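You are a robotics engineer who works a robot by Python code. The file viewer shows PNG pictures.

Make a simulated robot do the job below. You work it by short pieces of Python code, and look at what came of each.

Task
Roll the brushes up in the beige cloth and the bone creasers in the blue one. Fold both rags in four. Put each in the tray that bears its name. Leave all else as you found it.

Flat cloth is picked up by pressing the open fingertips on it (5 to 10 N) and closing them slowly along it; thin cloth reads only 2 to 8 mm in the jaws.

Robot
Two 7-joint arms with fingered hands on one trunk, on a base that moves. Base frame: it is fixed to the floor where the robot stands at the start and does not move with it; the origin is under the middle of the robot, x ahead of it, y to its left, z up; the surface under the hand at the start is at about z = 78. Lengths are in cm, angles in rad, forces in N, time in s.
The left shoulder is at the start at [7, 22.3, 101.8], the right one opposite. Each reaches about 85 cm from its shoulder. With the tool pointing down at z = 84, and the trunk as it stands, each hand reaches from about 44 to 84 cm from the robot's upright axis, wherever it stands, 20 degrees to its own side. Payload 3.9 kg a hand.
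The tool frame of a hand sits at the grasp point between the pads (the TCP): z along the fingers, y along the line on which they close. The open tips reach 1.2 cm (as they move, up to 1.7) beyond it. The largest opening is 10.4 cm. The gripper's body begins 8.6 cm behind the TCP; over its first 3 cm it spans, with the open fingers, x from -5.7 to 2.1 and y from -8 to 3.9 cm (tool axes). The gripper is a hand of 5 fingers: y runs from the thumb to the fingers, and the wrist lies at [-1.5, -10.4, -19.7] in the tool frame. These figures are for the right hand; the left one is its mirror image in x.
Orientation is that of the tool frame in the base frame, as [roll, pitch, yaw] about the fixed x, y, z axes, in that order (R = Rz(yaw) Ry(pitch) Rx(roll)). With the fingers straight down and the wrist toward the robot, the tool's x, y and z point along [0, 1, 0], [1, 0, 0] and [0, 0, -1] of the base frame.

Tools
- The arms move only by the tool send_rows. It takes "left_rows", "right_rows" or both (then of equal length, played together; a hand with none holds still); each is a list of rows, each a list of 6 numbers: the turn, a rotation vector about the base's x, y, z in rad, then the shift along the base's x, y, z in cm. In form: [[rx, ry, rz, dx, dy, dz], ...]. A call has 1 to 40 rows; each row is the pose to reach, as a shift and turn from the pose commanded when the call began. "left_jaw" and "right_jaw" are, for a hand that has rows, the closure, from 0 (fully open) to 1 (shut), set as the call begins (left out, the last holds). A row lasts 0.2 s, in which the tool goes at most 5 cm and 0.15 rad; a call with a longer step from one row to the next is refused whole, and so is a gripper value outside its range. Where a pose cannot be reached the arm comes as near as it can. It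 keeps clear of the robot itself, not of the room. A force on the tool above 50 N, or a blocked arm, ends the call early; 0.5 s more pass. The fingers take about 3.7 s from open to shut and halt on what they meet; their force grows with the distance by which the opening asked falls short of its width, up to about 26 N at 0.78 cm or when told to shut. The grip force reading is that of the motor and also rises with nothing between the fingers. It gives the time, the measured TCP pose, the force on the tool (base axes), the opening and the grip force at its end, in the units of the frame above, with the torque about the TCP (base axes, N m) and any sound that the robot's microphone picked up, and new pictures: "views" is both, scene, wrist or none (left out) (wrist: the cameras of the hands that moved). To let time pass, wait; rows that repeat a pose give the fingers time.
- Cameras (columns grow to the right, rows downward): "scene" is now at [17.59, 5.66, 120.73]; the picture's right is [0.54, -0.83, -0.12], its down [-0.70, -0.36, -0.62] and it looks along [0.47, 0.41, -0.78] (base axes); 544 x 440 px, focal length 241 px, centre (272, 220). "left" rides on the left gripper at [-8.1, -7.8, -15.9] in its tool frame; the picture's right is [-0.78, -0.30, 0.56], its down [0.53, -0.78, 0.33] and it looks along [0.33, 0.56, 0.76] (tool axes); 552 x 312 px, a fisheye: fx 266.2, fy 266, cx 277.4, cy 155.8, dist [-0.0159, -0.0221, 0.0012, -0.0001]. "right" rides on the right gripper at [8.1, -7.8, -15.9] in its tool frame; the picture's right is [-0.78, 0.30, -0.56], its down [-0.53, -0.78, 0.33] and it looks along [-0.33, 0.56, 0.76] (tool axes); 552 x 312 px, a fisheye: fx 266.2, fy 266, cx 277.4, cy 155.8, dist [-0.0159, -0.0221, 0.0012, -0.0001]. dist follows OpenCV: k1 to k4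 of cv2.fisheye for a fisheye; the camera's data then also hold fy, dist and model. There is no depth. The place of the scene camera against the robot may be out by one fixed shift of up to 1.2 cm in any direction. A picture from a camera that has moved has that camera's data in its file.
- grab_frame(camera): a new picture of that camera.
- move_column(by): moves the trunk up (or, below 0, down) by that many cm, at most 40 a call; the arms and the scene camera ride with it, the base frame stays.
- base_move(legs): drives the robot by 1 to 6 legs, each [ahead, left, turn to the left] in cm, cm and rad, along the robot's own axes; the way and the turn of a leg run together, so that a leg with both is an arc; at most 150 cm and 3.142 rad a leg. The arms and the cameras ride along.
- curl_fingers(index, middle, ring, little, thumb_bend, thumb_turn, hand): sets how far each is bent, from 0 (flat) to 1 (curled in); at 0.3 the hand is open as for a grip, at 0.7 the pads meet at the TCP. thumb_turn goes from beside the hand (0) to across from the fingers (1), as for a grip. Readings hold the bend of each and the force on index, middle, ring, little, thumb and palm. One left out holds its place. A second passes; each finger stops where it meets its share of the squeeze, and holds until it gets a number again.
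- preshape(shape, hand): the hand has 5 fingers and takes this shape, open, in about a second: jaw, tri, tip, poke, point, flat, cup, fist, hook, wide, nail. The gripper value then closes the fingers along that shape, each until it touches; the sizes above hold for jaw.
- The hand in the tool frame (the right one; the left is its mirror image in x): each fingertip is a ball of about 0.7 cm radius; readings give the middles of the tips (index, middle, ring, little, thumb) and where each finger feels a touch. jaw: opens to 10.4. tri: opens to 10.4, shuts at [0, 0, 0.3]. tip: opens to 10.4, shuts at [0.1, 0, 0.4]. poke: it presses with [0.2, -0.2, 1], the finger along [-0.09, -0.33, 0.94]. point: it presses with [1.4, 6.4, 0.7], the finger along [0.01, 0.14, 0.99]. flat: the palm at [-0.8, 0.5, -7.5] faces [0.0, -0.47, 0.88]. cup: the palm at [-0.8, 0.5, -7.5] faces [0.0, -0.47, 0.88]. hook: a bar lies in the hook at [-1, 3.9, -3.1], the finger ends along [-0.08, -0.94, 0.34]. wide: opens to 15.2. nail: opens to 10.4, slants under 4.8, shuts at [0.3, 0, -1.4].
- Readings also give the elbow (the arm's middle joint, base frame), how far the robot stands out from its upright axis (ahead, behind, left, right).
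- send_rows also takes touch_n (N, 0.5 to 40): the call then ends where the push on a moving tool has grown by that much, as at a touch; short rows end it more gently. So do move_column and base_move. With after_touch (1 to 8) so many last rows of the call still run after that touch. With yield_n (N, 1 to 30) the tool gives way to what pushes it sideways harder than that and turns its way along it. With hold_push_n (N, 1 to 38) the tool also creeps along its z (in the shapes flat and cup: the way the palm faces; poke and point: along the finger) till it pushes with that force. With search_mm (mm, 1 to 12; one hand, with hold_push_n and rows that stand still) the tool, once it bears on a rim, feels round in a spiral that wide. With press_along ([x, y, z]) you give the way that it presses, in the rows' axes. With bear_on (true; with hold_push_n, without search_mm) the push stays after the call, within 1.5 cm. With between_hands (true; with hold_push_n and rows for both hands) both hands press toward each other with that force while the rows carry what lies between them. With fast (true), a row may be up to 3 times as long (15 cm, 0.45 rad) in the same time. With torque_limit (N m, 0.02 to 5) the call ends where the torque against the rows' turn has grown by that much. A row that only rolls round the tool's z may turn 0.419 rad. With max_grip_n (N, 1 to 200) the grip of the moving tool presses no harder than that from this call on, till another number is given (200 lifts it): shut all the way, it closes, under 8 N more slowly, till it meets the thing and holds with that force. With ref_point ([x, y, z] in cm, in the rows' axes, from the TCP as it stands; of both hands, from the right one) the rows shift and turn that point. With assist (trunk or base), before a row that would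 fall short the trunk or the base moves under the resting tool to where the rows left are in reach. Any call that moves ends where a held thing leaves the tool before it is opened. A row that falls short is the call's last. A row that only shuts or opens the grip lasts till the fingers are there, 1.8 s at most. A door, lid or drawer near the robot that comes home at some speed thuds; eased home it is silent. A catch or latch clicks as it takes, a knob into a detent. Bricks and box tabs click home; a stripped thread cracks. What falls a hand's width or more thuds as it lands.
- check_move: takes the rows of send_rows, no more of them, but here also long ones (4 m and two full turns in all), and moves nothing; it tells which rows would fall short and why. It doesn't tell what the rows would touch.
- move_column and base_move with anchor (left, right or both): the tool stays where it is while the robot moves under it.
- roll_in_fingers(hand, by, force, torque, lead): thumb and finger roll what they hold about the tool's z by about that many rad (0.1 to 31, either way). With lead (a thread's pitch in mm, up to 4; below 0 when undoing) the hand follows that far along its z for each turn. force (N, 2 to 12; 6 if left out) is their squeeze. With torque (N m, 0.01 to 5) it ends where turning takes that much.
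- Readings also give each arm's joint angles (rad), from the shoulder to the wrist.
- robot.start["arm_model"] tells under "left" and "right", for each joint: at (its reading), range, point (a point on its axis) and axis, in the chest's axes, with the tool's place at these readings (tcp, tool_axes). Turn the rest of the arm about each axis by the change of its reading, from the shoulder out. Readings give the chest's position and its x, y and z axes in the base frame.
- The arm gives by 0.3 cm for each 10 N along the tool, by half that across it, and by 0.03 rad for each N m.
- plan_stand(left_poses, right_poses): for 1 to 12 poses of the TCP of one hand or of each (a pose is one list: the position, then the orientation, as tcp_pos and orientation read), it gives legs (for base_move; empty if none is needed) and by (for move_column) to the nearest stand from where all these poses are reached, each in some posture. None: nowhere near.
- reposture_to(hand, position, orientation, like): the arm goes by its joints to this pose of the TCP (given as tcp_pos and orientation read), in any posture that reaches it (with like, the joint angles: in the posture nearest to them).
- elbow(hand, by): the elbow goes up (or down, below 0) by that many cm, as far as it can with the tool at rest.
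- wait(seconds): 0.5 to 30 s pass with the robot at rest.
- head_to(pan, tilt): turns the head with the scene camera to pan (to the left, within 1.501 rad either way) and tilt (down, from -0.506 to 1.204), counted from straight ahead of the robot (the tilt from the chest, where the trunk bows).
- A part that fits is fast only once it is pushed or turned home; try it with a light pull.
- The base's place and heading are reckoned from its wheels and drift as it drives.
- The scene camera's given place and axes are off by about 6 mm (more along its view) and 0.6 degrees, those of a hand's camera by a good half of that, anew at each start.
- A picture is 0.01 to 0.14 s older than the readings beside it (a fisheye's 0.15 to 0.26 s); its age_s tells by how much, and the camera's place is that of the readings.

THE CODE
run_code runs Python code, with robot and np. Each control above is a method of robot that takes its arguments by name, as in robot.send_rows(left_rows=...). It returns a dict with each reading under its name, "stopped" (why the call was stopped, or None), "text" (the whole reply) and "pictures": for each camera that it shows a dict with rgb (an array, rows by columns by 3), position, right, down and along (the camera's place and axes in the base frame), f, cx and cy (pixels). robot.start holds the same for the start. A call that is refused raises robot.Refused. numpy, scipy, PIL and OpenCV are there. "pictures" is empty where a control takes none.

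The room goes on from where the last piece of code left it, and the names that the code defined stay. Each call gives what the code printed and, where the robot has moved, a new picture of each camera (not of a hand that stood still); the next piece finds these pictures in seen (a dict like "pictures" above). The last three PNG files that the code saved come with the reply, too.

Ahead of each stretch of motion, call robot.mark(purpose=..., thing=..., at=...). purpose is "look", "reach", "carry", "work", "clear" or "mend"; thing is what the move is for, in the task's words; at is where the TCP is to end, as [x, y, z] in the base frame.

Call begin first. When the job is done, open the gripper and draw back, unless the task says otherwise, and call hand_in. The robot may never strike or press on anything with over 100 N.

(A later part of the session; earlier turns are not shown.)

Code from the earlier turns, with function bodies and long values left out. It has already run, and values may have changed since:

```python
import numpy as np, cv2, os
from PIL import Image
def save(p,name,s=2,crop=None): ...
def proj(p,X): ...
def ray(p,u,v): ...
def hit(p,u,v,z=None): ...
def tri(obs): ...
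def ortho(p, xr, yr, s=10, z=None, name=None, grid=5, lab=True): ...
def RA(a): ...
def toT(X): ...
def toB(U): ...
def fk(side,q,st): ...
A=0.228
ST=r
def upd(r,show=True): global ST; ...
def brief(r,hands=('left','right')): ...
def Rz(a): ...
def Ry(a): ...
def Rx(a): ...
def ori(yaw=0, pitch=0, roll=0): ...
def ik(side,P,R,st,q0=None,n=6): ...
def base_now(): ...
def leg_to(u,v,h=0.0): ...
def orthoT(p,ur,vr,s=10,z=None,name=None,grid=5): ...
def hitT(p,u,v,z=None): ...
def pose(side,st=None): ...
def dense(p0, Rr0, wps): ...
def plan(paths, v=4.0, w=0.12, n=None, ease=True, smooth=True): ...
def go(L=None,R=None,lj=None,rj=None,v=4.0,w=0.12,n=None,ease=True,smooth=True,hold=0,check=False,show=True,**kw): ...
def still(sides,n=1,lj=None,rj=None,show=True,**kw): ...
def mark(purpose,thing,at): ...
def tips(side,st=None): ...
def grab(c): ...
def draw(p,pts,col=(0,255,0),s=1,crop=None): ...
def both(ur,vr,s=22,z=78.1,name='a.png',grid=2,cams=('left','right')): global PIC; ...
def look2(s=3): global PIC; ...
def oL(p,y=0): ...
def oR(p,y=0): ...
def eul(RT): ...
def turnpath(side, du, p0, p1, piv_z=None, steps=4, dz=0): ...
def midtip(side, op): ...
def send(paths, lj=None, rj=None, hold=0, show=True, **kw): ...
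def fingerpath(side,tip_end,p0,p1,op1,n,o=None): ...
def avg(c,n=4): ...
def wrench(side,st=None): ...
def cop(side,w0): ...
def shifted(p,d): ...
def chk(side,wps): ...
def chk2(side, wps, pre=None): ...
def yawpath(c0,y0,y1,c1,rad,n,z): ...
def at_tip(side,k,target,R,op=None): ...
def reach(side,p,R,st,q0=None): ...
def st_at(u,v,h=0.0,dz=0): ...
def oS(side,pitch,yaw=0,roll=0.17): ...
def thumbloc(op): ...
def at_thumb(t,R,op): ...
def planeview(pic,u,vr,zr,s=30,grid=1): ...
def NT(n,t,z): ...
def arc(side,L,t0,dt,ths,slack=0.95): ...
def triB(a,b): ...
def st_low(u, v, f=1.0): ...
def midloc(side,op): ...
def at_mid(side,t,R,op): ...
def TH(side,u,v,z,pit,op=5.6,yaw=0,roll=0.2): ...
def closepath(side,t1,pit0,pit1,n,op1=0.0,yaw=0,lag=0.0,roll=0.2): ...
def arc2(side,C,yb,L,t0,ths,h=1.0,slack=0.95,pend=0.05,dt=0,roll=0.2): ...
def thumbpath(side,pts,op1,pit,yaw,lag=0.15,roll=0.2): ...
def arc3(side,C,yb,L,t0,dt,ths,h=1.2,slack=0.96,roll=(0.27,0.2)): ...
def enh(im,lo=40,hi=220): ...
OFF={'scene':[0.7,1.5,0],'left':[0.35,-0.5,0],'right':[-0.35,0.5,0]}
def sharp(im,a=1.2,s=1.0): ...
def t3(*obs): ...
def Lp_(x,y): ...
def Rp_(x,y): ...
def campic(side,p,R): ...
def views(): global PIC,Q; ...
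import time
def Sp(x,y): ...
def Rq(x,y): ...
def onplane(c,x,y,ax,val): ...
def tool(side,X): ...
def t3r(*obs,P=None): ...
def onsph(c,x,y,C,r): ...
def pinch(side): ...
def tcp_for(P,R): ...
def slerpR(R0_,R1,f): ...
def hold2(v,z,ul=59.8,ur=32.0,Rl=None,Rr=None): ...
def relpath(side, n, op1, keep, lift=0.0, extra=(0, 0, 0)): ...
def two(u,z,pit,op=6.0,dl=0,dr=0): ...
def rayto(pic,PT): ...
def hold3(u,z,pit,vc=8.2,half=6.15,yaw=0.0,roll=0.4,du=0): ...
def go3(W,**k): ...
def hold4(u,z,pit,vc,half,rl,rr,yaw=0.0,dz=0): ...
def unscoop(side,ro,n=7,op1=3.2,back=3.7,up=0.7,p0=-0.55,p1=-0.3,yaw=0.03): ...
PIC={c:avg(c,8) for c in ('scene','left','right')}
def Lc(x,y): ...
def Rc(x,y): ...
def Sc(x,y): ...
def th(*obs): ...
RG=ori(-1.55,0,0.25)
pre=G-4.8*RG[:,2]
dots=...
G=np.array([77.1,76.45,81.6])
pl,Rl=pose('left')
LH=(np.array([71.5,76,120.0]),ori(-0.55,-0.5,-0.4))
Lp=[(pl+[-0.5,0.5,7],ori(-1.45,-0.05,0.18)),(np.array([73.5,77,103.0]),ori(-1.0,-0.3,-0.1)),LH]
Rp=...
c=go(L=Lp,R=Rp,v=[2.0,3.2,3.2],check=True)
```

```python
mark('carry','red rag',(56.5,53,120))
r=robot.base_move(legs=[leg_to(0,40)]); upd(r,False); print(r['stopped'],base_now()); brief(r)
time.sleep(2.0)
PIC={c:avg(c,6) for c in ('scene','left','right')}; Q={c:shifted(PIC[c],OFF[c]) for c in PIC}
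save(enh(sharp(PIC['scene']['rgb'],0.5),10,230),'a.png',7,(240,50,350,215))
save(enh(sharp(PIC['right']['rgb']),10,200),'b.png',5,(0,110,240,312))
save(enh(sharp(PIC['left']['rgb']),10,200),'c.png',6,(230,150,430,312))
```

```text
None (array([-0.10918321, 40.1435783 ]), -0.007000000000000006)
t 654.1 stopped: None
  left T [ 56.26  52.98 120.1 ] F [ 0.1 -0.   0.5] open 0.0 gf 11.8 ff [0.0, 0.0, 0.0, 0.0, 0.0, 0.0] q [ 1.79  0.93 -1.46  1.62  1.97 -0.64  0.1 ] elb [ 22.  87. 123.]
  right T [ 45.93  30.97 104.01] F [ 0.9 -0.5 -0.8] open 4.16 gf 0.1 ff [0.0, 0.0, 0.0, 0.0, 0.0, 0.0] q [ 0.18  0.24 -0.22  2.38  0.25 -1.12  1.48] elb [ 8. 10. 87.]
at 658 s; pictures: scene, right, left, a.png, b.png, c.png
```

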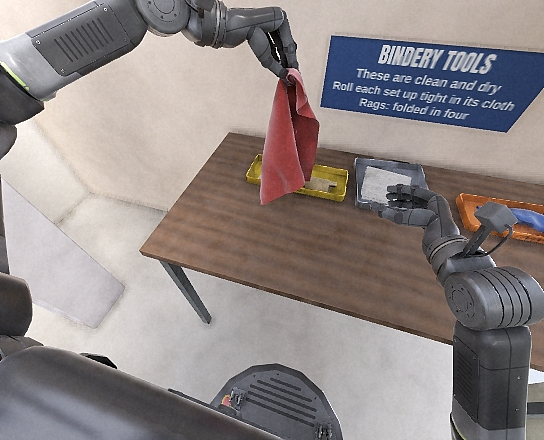

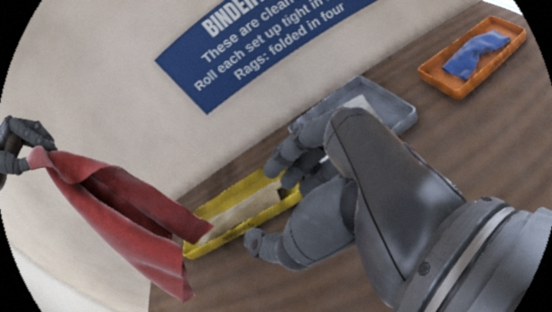

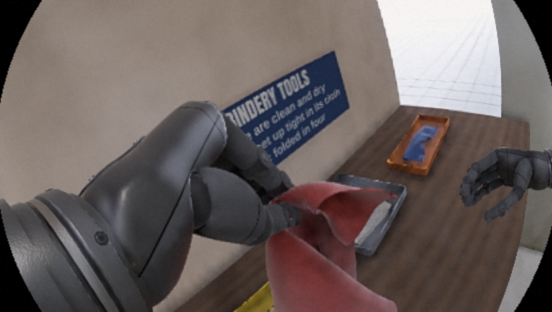

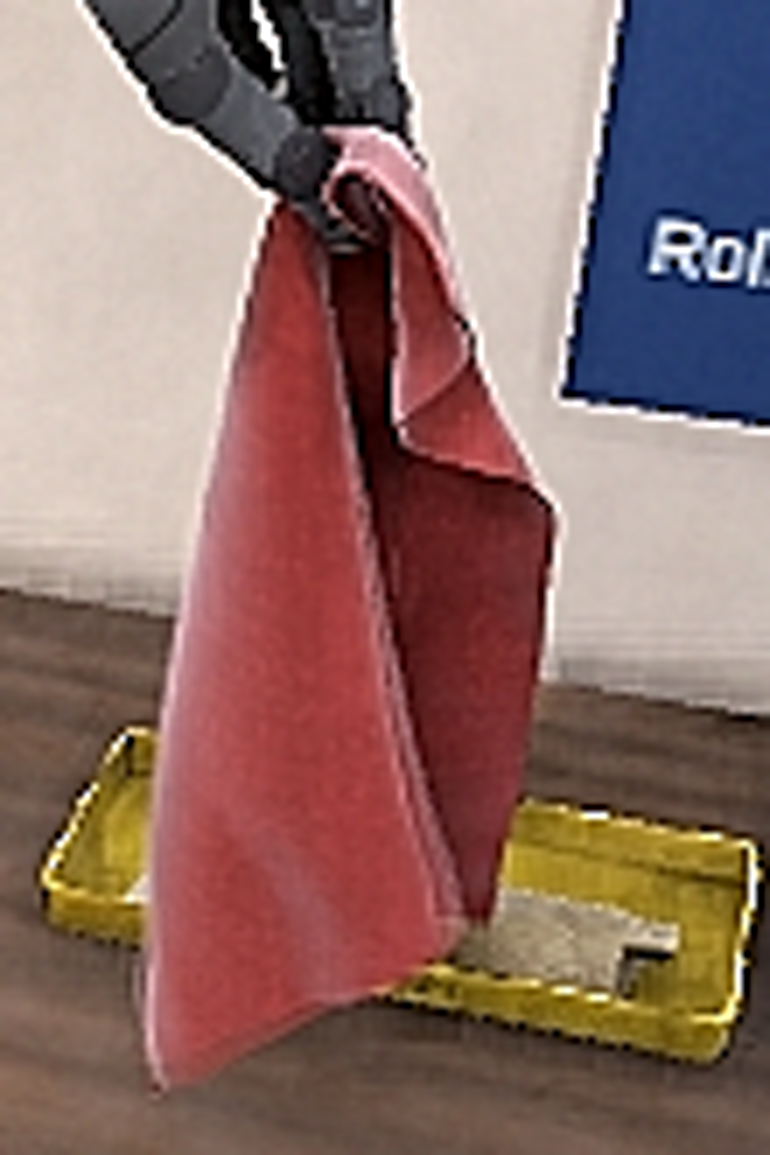

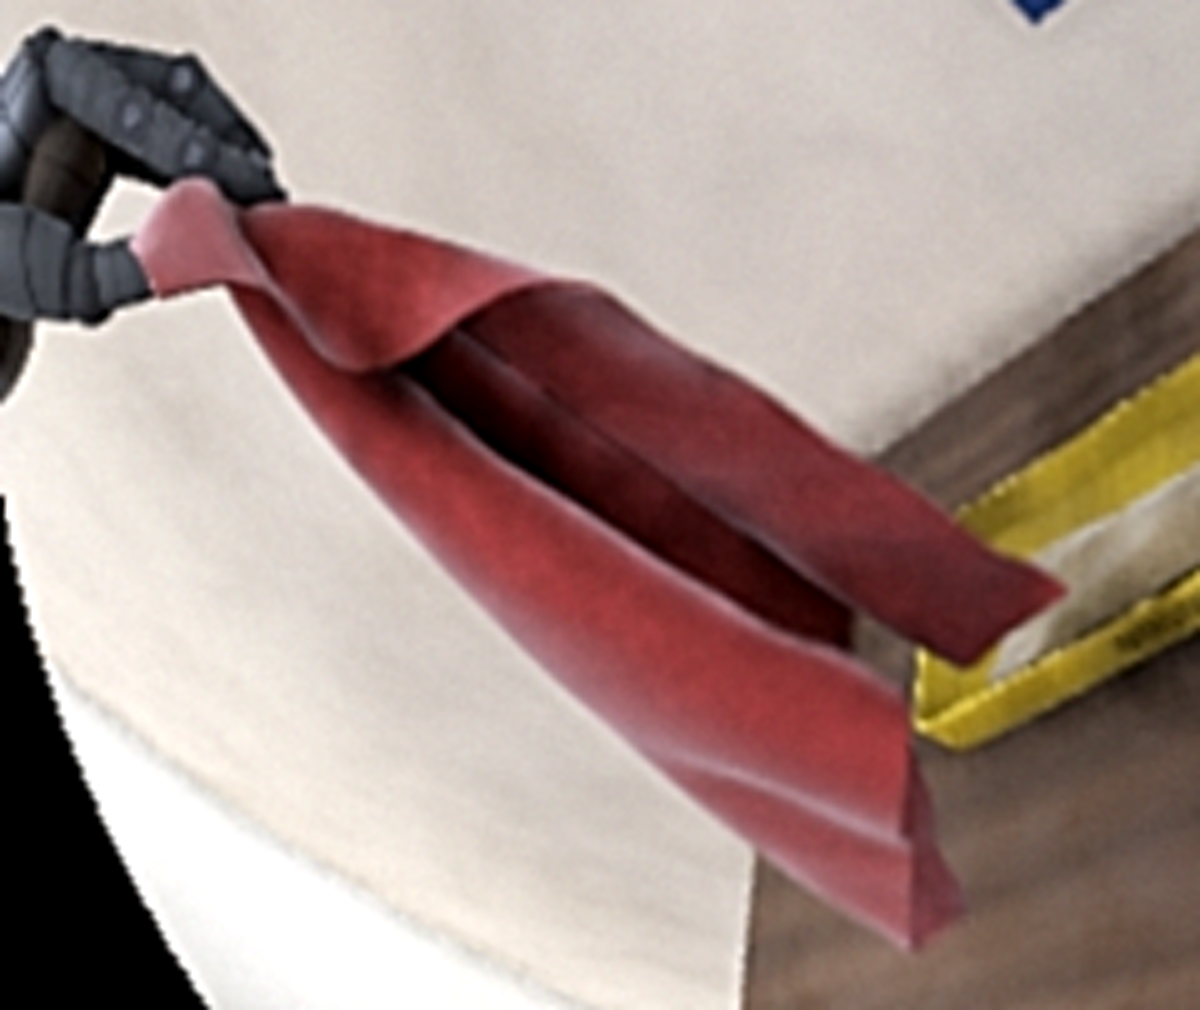

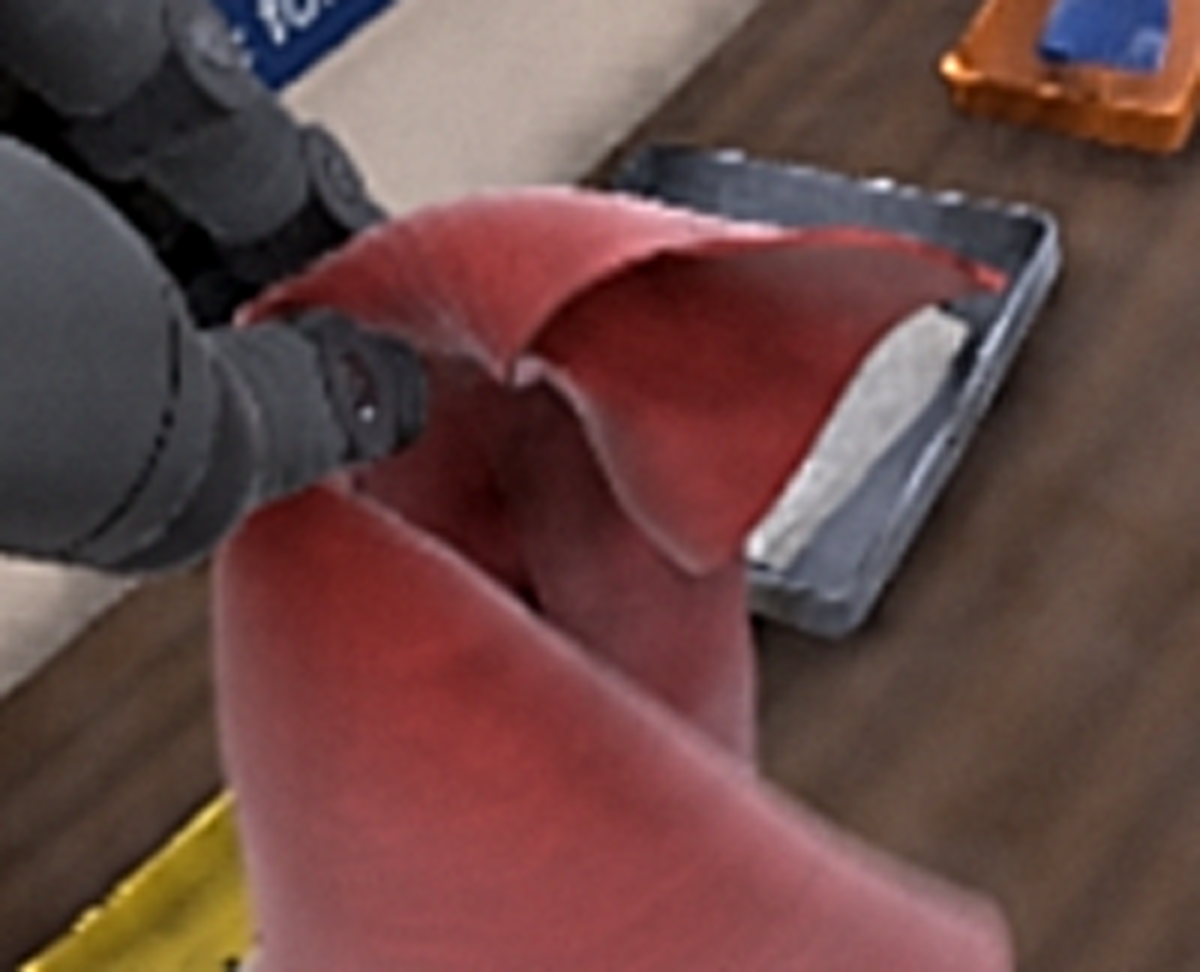

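```python
def mk(c,x0,y0,s): return lambda x,y:(c,x0+(x+0.5)/s-0.5,y0+(y+0.5)/s-0.5)
S_=mk('scene',240,50,7); R_=mk('right',0,110,5); L_=mk('left',230,150,6)
PM={'scene':Q['scene'],'left':PIC['left'],'right':PIC['right']}
import itertools
Lk=dict(K=L_(1005,285),V=L_(700,572),M=L_(510,380),top=L_(860,235))
Sk=dict(a=S_(468,345),b=S_(402,438),c=S_(553,510),d=S_(330,195))
Rk=dict(a=R_(350,370),b=R_(160,295),c=R_(225,282),d=R_(585,283))
for a,la in Lk.items():
    for b,sb in Sk.items():
        X,e=t3r(la,sb,P=PM)
        if e.max()<0.5: print('L',a,'S',b,X,e,'-> right',((proj(PIC['right'],toB(X))-[0,110])*5).round(0))
    for b,sb in Rk.items():
        X,e=t3r(la,sb,P=PM)
        if e.max()<0.5: print('L',a,'R',b,X,e,'-> scene',((proj(Q['scene'],toB(X))-[240,50])*7).round(0))
for nm,o in dict(far=(R_(1065,592),S_(495,920)),far2=(R_(965,665),S_(470,915)),n1=(R_(912,948),S_(160,1090)),n2=(R_(965,912),S_(160,1090)),n3=(R_(905,705),S_(462,930)),n4=(R_(905,838),S_(330,1000))).items(): print(nm,t3r(*o,P=PM))
T_=tips('left'); print(T_.round(1)); print(((proj(PIC['right'],T_@RA(A).T)-[0,110])*5).round(0)); print(((proj(Q['scene'],T_@RA(A).T)-[240,50])*7).round(0))
```

```text
L K S a [ 49.49  48.23 119.43] [0.11 0.11] -> right [190. 280.]
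L K S d [ 47.6   51.37 122.96] [0.02 0.02] -> right [ 20. 308.]
L K R b [ 49.12  48.8  120.03] [0.12 0.12] -> scene [444. 316.]
L K R c [ 49.79  47.7  118.85] [0.11 0.11] -> scene [490. 360.]
L V S b [ 53.14  50.55 114.93] [0.08 0.08] -> right [370. 353.]
L V R a [ 52.72  50.91 115.28] [0.12 0.12] -> scene [381. 430.]
L M S a [ 57.33  49.63 115.81] [0.01 0.01] -> right [424. 202.]
L M S d [ 52.74  52.74 120.95] [0.12 0.12] -> right [164. 252.]
L M R b [ 52.26  53.14 120.82] [0.4 0.4] -> scene [303. 207.]
L M R c [ 53.45  52.32 119.49] [0.42 0.42] -> scene [345. 249.]
L top S d [ 48.92  51.52 122.76] [0.3 0.3] -> right [ 51. 278.]
far (array([57.13, 46.42, 95.17]), array([0.03, 0.03]))
far2 (array([53.07, 46.89, 98.49]), array([0.19, 0.19]))
n1 (array([49.51, 57.24, 91.09]), array([0.51, 0.51]))
n2 (array([52.31, 58.32, 87.92]), array([0.55, 0.55]))
n3 (array([ 50.61,  46.77, 100.23]), array([0.03, 0.03]))
n4 (array([49.67, 50.87, 96.8 ]), array([0.05, 0.05]))
[[ 56.3  52.3 120.1]
 [ 57.1  53.5 119.3]
 [ 58.   54.9 119. ]
 [ 59.   56.6 119.6]
 [ 55.5  53.3 119.2]]
[[256. 178.]
 [274. 205.]
 [281. 220.]
 [263. 218.]
 [253. 240.]]
[[374. 183.]
 [336. 198.]
 [297. 192.]
 [249. 148.]
 [327. 225.]]
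at 658 s; pictures: none, as the robot has not moved
```

```python
pl,Rl=pose('left')
K=np.array([49.65,48.0,119.2])
for d in ([0,0,0],[4,1,-1],[7,1,-1.5]):
    d=np.array(d,float); Pp=K+np.array([1.25,1.3,-0.6])+d; RR=ori(-0.85,0,1.6)
    Rp=[(Pp-9.5*RR[:,2]+[0,0,-2],RR),(Pp-6.0*RR[:,2],RR),(Pp,RR)]; Lp=[(pl+0.8*d+[0,0,0.001],Rl),(pl+d+[0,0,0.002],Rl),(pl+d,Rl)]
    print(d); go(L=Lp,R=Rp,v=2.2,check=True)
print(toT(PIC['left']['position']),toT(campic('right',Pp,RR)['position']))
```

```text
[0. 0. 0.]
15 rows: every row is in reach
left fingertips at the last pose, as now bent (base frame): [[43.0, 63.7, 120.1], [43.5, 65.0, 119.3], [44.2, 66.6, 119.0], [44.7, 68.4, 119.7], [42.1, 64.5, 119.2]]
right fingertips at the last pose, as now bent (base frame): [[40.9, 58.3, 119.2], [41.0, 58.3, 117.5], [40.9, 58.0, 115.8], [40.3, 56.9, 114.4], [36.3, 61.5, 118.6]]
[ 4.  1. -1.]
15 rows: every row is in reach
left fingertips at the last pose, as now bent (base frame): [[46.7, 65.6, 119.1], [47.2, 66.9, 118.3], [47.9, 68.5, 118.0], [48.3, 70.3, 118.7], [45.8, 66.4, 118.2]]
right fingertips at the last pose, as now bent (base frame): [[44.6, 60.2, 118.2], [44.6, 60.2, 116.5], [44.5, 59.9, 114.8], [44.0, 58.8, 113.4], [40.0, 63.3, 117.6]]
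[ 7.   1.  -1.5]
16 rows: every row is in reach
left fingertips at the last pose, as now bent (base frame): [[49.6, 66.2, 118.6], [50.1, 67.6, 117.8], [50.8, 69.2, 117.5], [51.3, 71.0, 118.2], [48.7, 67.1, 117.7]]
right fingertips at the last pose, as now bent (base frame): [[47.5, 60.8, 117.7], [47.6, 60.9, 116.0], [47.4, 60.5, 114.3], [46.9, 59.5, 112.9], [42.9, 64.0, 117.1]]
[ 42.51929743  59.76609696 131.96      ] [ 40.63417655  45.51463298 124.73227378]
at 660 s; pictures: scene
```

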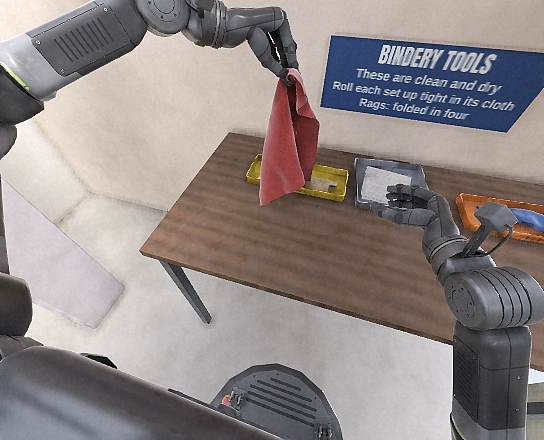

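```python
Pp=K+np.array([1.25,1.3,-0.6]); RR=ori(-0.85,0,1.6)
mark('reach','red rag',Pp)
go(R=[(Pp-9.0*RR[:,2]+[0.5,-1.5,-2.5],ori(-0.8,0,1.55)),(Pp-5.5*RR[:,2],RR)],v=[2.4,1.3],max_grip_n=12)
time.sleep(0.5)
PIC={c:avg(c,5) for c in ('scene','left','right')}; Q={c:shifted(PIC[c],OFF[c]) for c in PIC}
save(enh(sharp(PIC['scene']['rgb'],0.5),10,230),'a.png',9,(260,50,370,150))
save(enh(sharp(PIC['right']['rgb']),10,200),'b.png',6,(130,110,330,290))
save(enh(sharp(PIC['left']['rgb']),10,200),'c.png',5,(260,100,500,312))
```

```text
t 663.2 stopped: None
  right T [ 46.9   45.75 118.45] F [ 1.3 -0.7 -0.8] open 4.16 gf 0.0 ff [0.1, 0.0, 0.0, 0.1, 0.0, 0.0] q [ 0.72 -0.02 -0.92  2.18 -0.63 -1.5   2.28] elb [23. 20. 94.]
at 663 s; pictures: scene, right, a.png, b.png, c.png
```

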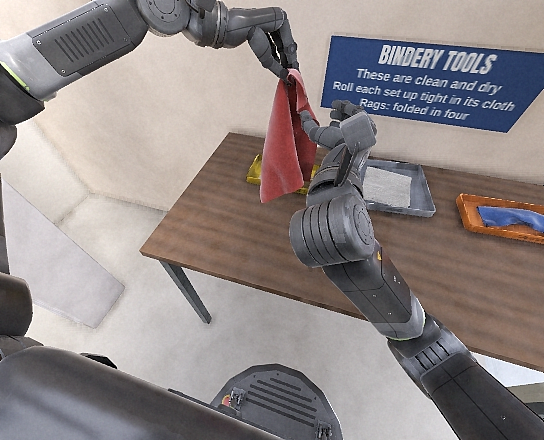

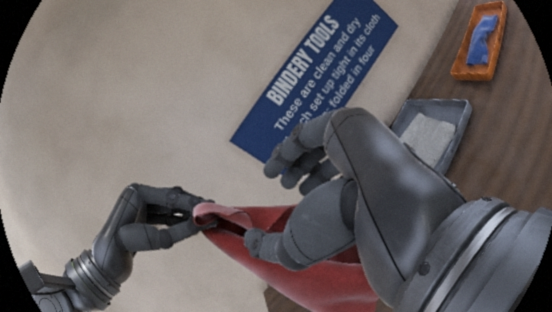

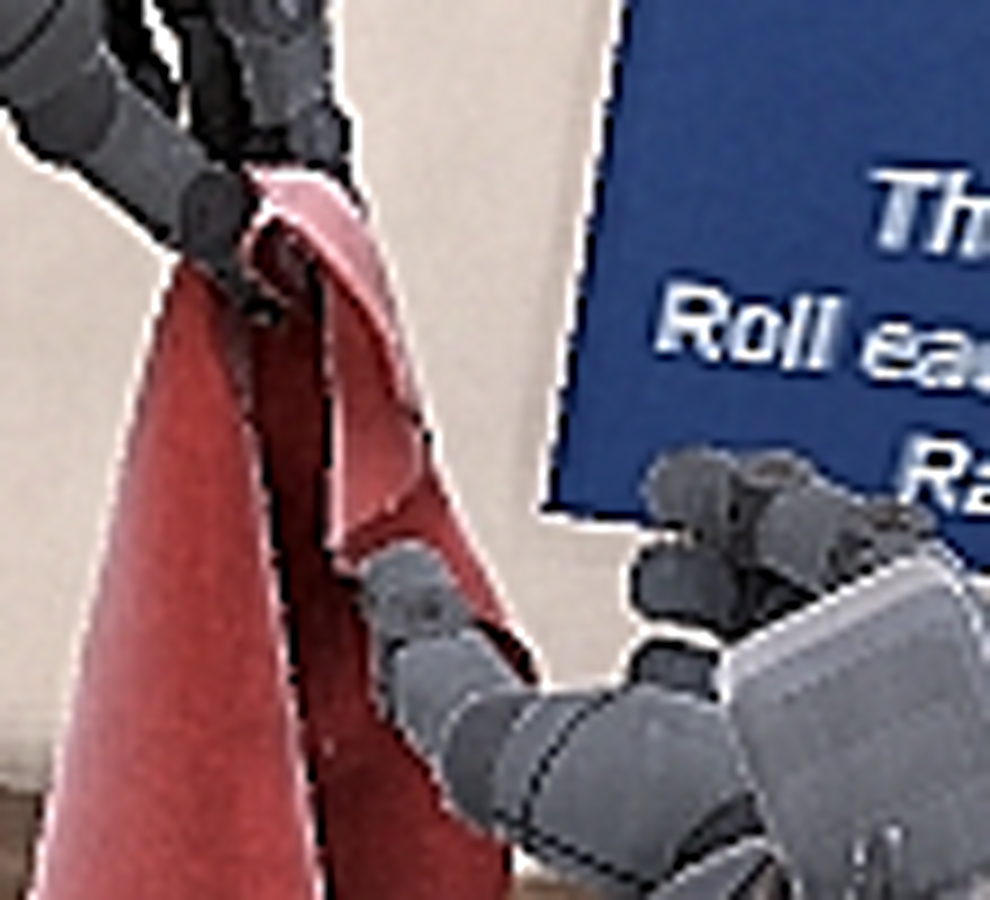

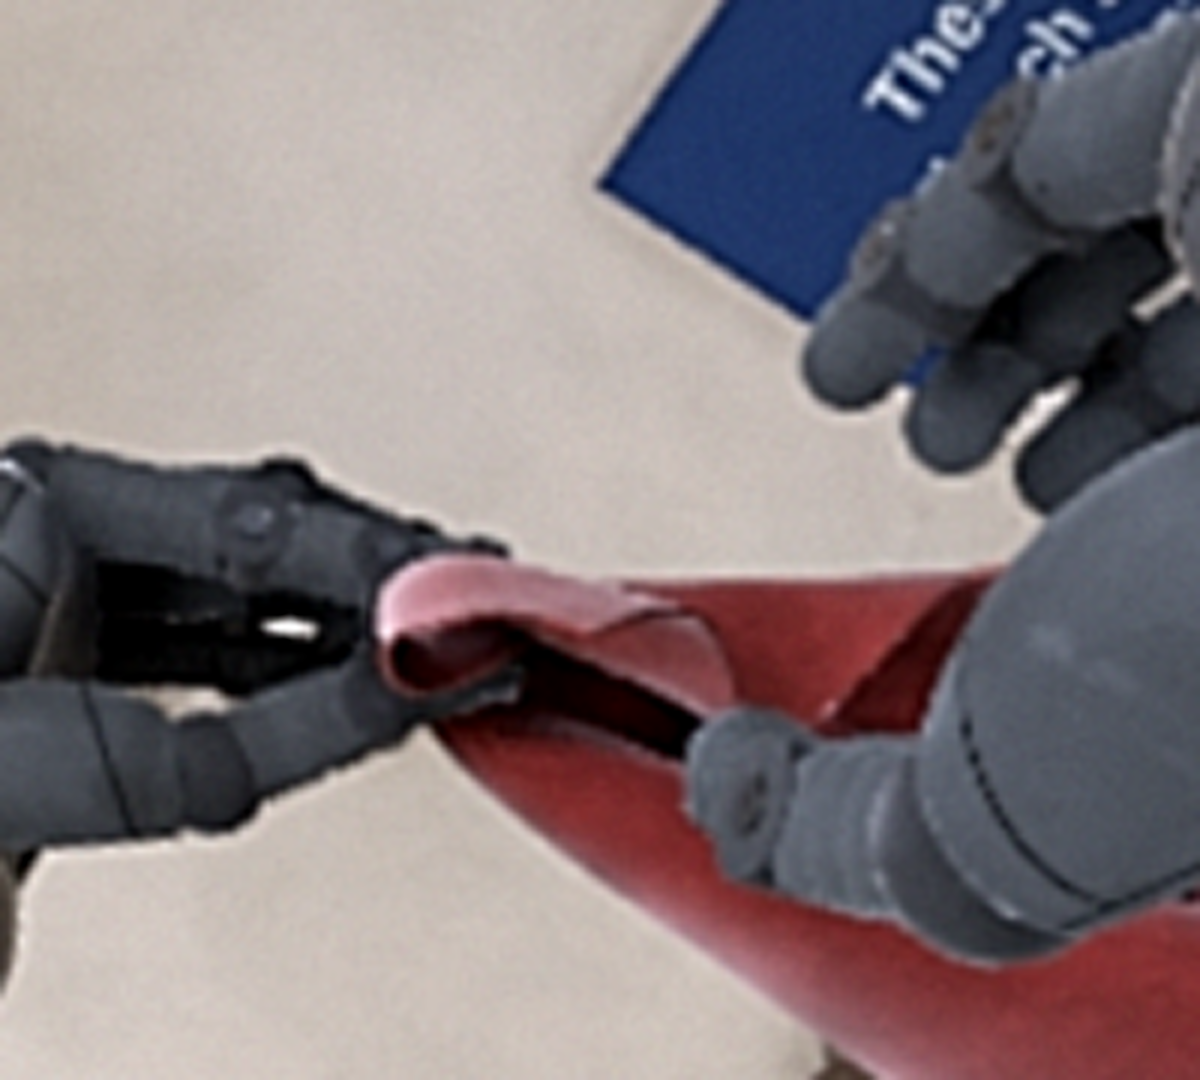

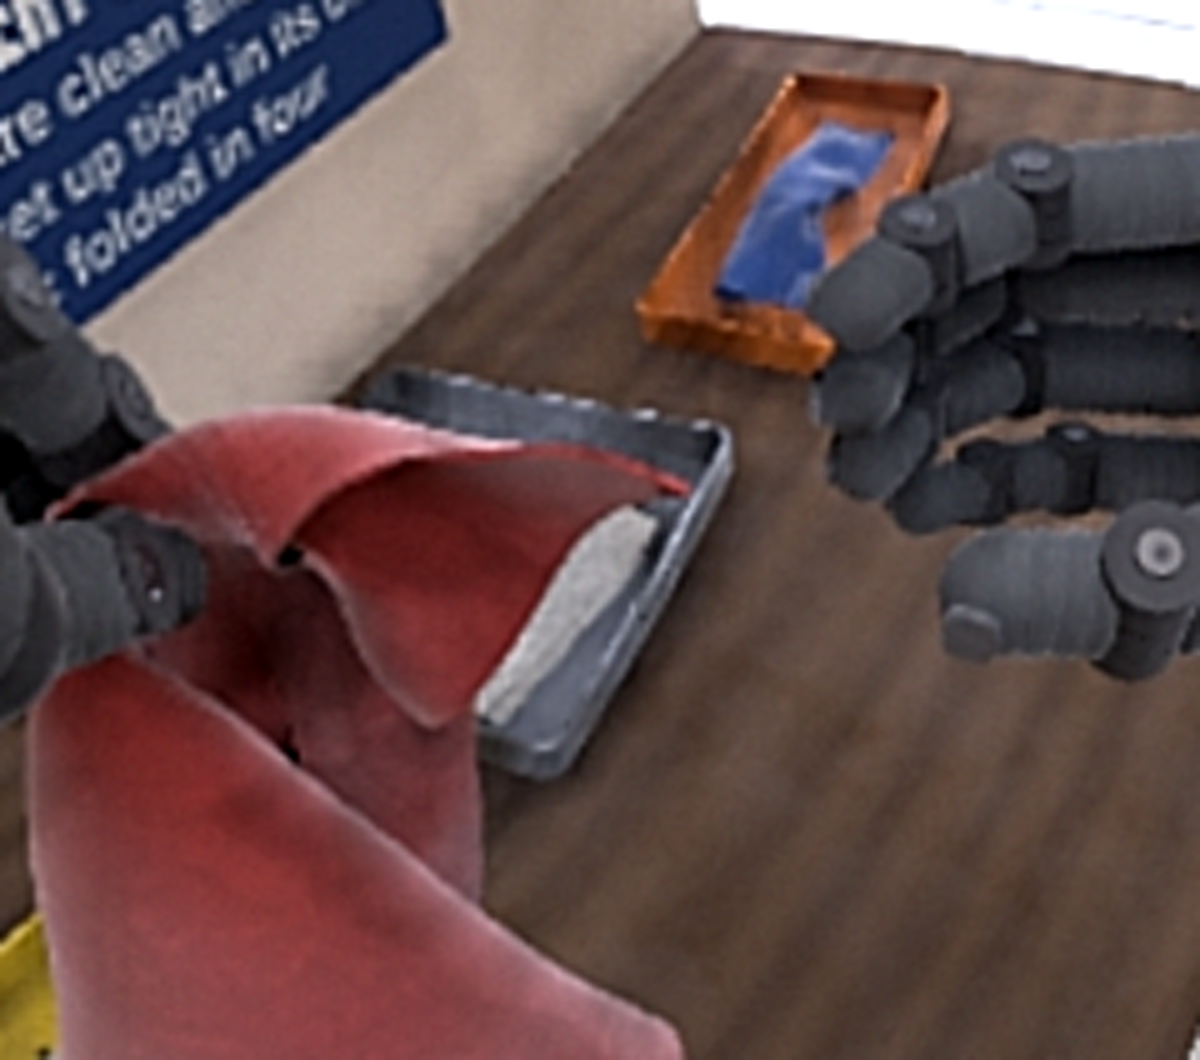

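```python
S_=mk('scene',260,50,9); R_=mk('right',130,110,6); L_=mk('left',260,100,5)
PM={'scene':Q['scene'],'left':PIC['left'],'right':PIC['right']}
for rr in ((590,638),(690,613),(650,615)):
    X,e=t3r(L_(690,490),R_(*rr),P=PM); print(rr,X,e,tool('right',X),((proj(Q['scene'],toB(X))-[260,50])*9).round(0))
T_=tips('right')[[0,4]]; print('right tips in left',((proj(PIC['left'],T_@RA(A).T)-[260,100])*5).round(0),'own',((proj(PIC['right'],T_@RA(A).T)-[130,110])*6).round(0),'scene',((proj(Q['scene'],T_@RA(A).T)-[260,50])*9).round(0))
T_=tips('left')[[0,4]]; print('left tips in right',((proj(PIC['right'],T_@RA(A).T)-[130,110])*6).round(0),'own',((proj(PIC['left'],T_@RA(A).T)-[260,100])*5).round(0))
print('thumb tri',t3r(L_(1005,590),R_(745,775),P=PM),tips('right')[4].round(2))
print('index tri',t3r(L_(855,300),R_(852,362),P=PM),tips('right')[0].round(2))
X,e=t3r(L_(435,722),S_(335,560),P=PM); print('V',X,e,tool('right',X))
X,e=t3r(L_(400,462),R_(460,615),P=PM); print('hem1',X,e,tool('right',X))
```

```text
(590, 638) [ 48.9   49.2  120.36] [0.13 0.13] [ 1.82 -1.26  3.83] [373. 392.]
(690, 613) [ 49.43  48.31 119.3 ] [0.21 0.21] [ 0.76 -0.24  3.61] [421. 445.]
(650, 615) [ 49.25  48.62 119.74] [0.13 0.13] [ 1.2  -0.59  3.69] [405. 423.]
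right tips in left [[842. 340.]
 [962. 618.]] own [[886. 360.]
 [788. 760.]] scene [[651. 500.]
 [384. 595.]]
left tips in right [[496. 582.]
 [507. 665.]] own [[128. 504.]
 [129. 607.]]
thumb tri (array([ 44.79,  48.08, 119.18]), array([0.1, 0.1])) [ 45.35  48.01 118.47]
index tri (array([ 48.67,  44.03, 119.76]), array([0.19, 0.19])) [ 48.96  43.92 119.07]
V [ 53.04  50.62 115.11] [0.04 0.04] [-3.53  0.39  7.74]
hem1 [ 51.85  51.18 121.39] [0.14 0.14] [ 2.76 -0.79  7.37]
at 663 s; pictures: none, as the robot has not moved
```

```python
pr,Rr_=pose('right'); Pp=pr+Rr_@np.array([-0.15,0.05,5.75])
go(R=[(Pp,RR)],v=1.3,show=False)
still(['right'],9,rj=1,max_grip_n=12)
views()
save(enh(sharp(PIC['right']['rgb']),10,200),'b.png',6,(160,110,360,290))
save(enh(sharp(PIC['left']['rgb']),10,200),'c.png',5,(260,100,500,312))
```

```text
t 670.0 stopped: None
  right T [ 51.2   49.47 118.46] F [ 1.3 -0.8 -0.5] open 0.0 gf 11.7 ff [0.1, 0.0, 0.0, 0.0, 0.1, 0.1] q [ 0.9  -0.02 -1.01  1.97 -0.56 -1.48  2.48] elb [27. 20. 98.]
at 670 s; pictures: scene, right, b.png, c.png
```

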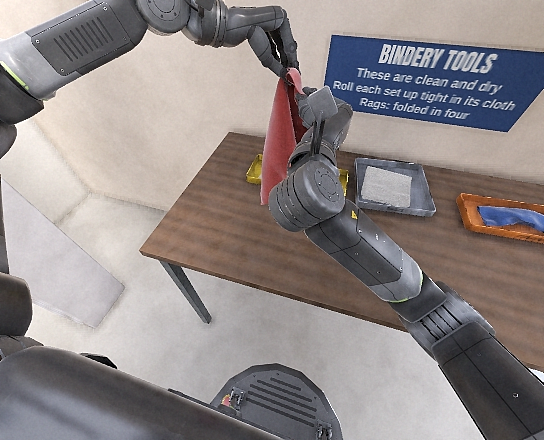

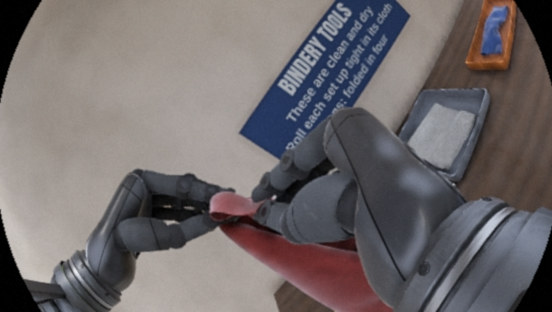

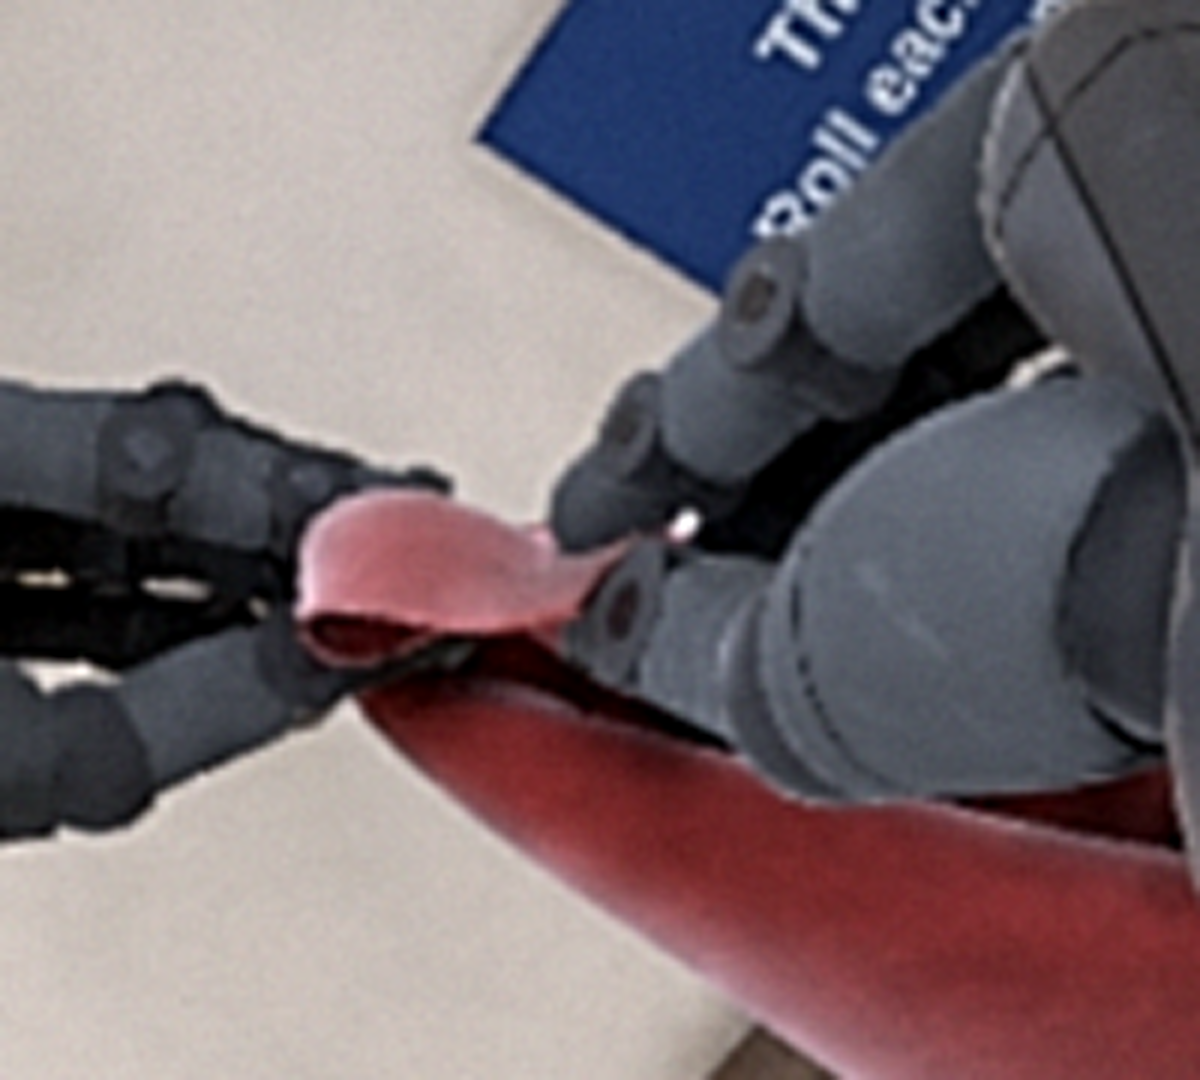

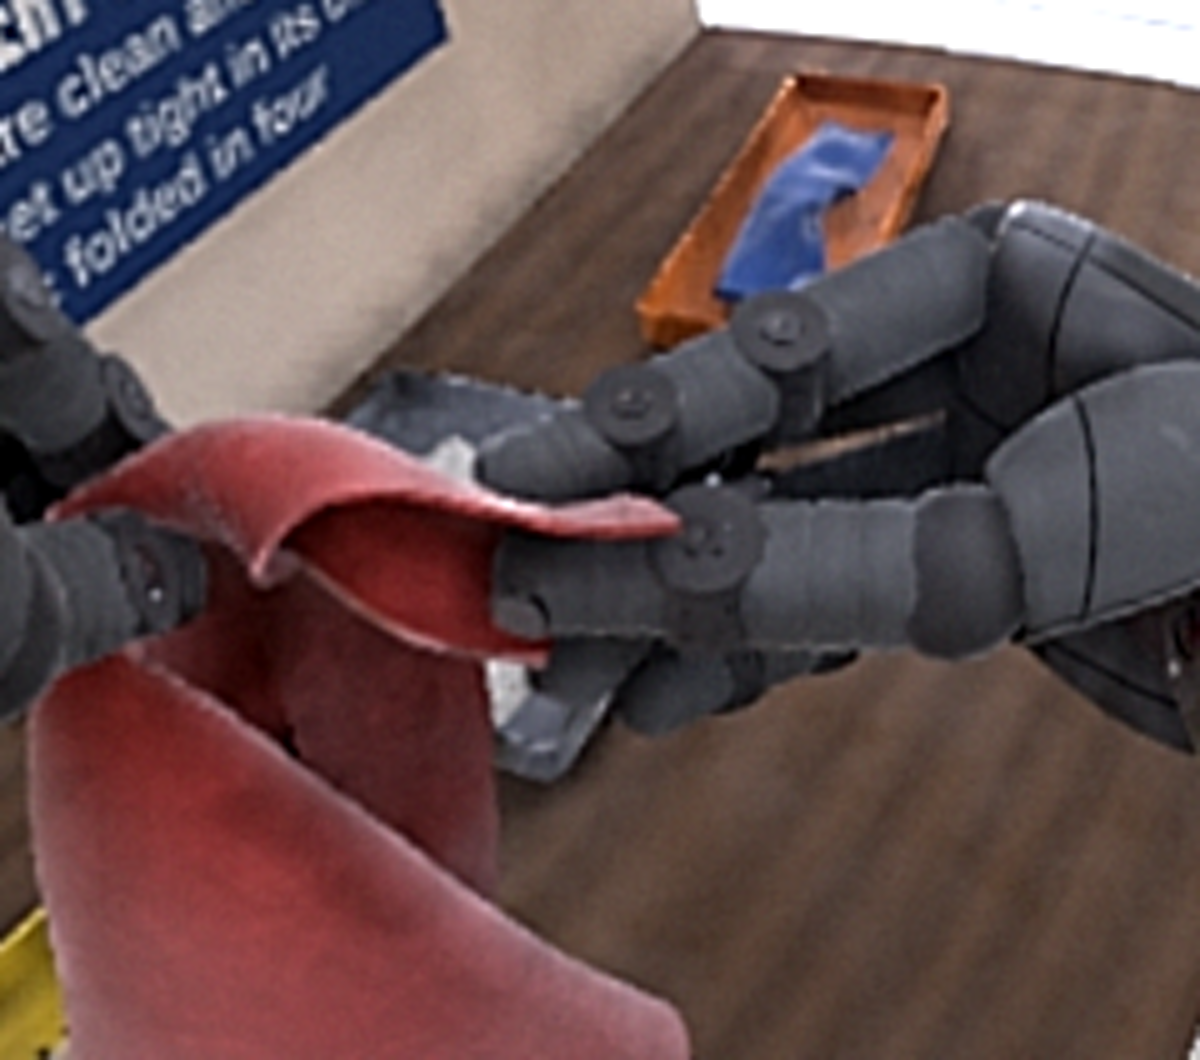

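```python
pr,Rr_=pose('right'); pl,Rl=pose('left')
RH=(np.array([54.0,36,120.7]),ori(-1.2,-0.3,0.3)); LW=(np.array([50.0,59,96]),ori(0.3,0,-1.35))
Lp=[(pl-0.3*Rl[:,2],Rl),(pl-4.0*Rl[:,2]+[0.5,2.0,0],Rl),(np.array([54.0,62,110]),ori(-0.1,-0.25,-0.9)),LW]
Rp=[(pr+[0,0,0.01],Rr_),(pr+[-0.3,-2.0,0.3],Rr_),(np.array([52.5,40.5,120]),ori(-1.0,-0.15,0.95)),RH]
c=go(L=Lp,R=Rp,v=[0.08,1.8,3,3],check=True)
if 'every row' in c['text']:
    mark('work','red rag',RH[0])
    go(L=Lp,R=Rp,v=[0.08,1.8,3,3],lj=0.58)
    time.sleep(2.5)
    PIC={c:avg(c,5) for c in ('scene','left','right')}; Q={c:shifted(PIC[c],OFF[c]) for c in PIC}
    save(enh(sharp(PIC['scene']['rgb'],0.5),10,230),'a.png',5,(240,60,440,280))
    save(enh(sharp(PIC['left']['rgb']),10,200),'b.png',3.5,(220,0,552,312))
    save(enh(sharp(PIC['right']['rgb']),10,200),'c.png',4,(80,100,330,312))
```

```text
23 rows: every row is in reach
left fingertips at the last pose, as now bent (base frame): [[35.9, 68.4, 96.4], [35.5, 68.5, 94.9], [35.1, 69.1, 93.3], [34.5, 70.6, 92.1], [34.6, 67.8, 95.8]]
right fingertips at the last pose, as now bent (base frame): [[45.4, 47.4, 120.6], [43.9, 46.3, 120.1], [42.3, 45.6, 119.9], [40.9, 44.7, 120.6], [44.3, 47.9, 120.1]]
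t 677.0 stopped: None
  left T [49.9  58.94 95.97] F [0.3 0.2 1.6] open 4.22 gf 0.2 ff [0.0, 0.0, 0.0, 0.0, 0.0, 0.0] q [ 0.5   1.13 -0.87  1.91  2.56  0.05 -0.04] elb [ 10.  91. 105.]
  right T [ 53.95  35.99 120.7 ] F [ 0.5 -0.2 -0.2] open 0.0 gf 12.1 ff [0.0, 0.0, 0.0, 0.1, 0.0, 0.0] q [ 2.17  0.   -1.8   1.31  1.28 -2.    2.3 ] elb [ 30.  20. 136.]
at 680 s; pictures: scene, right, left, a.png, b.png, c.png
```

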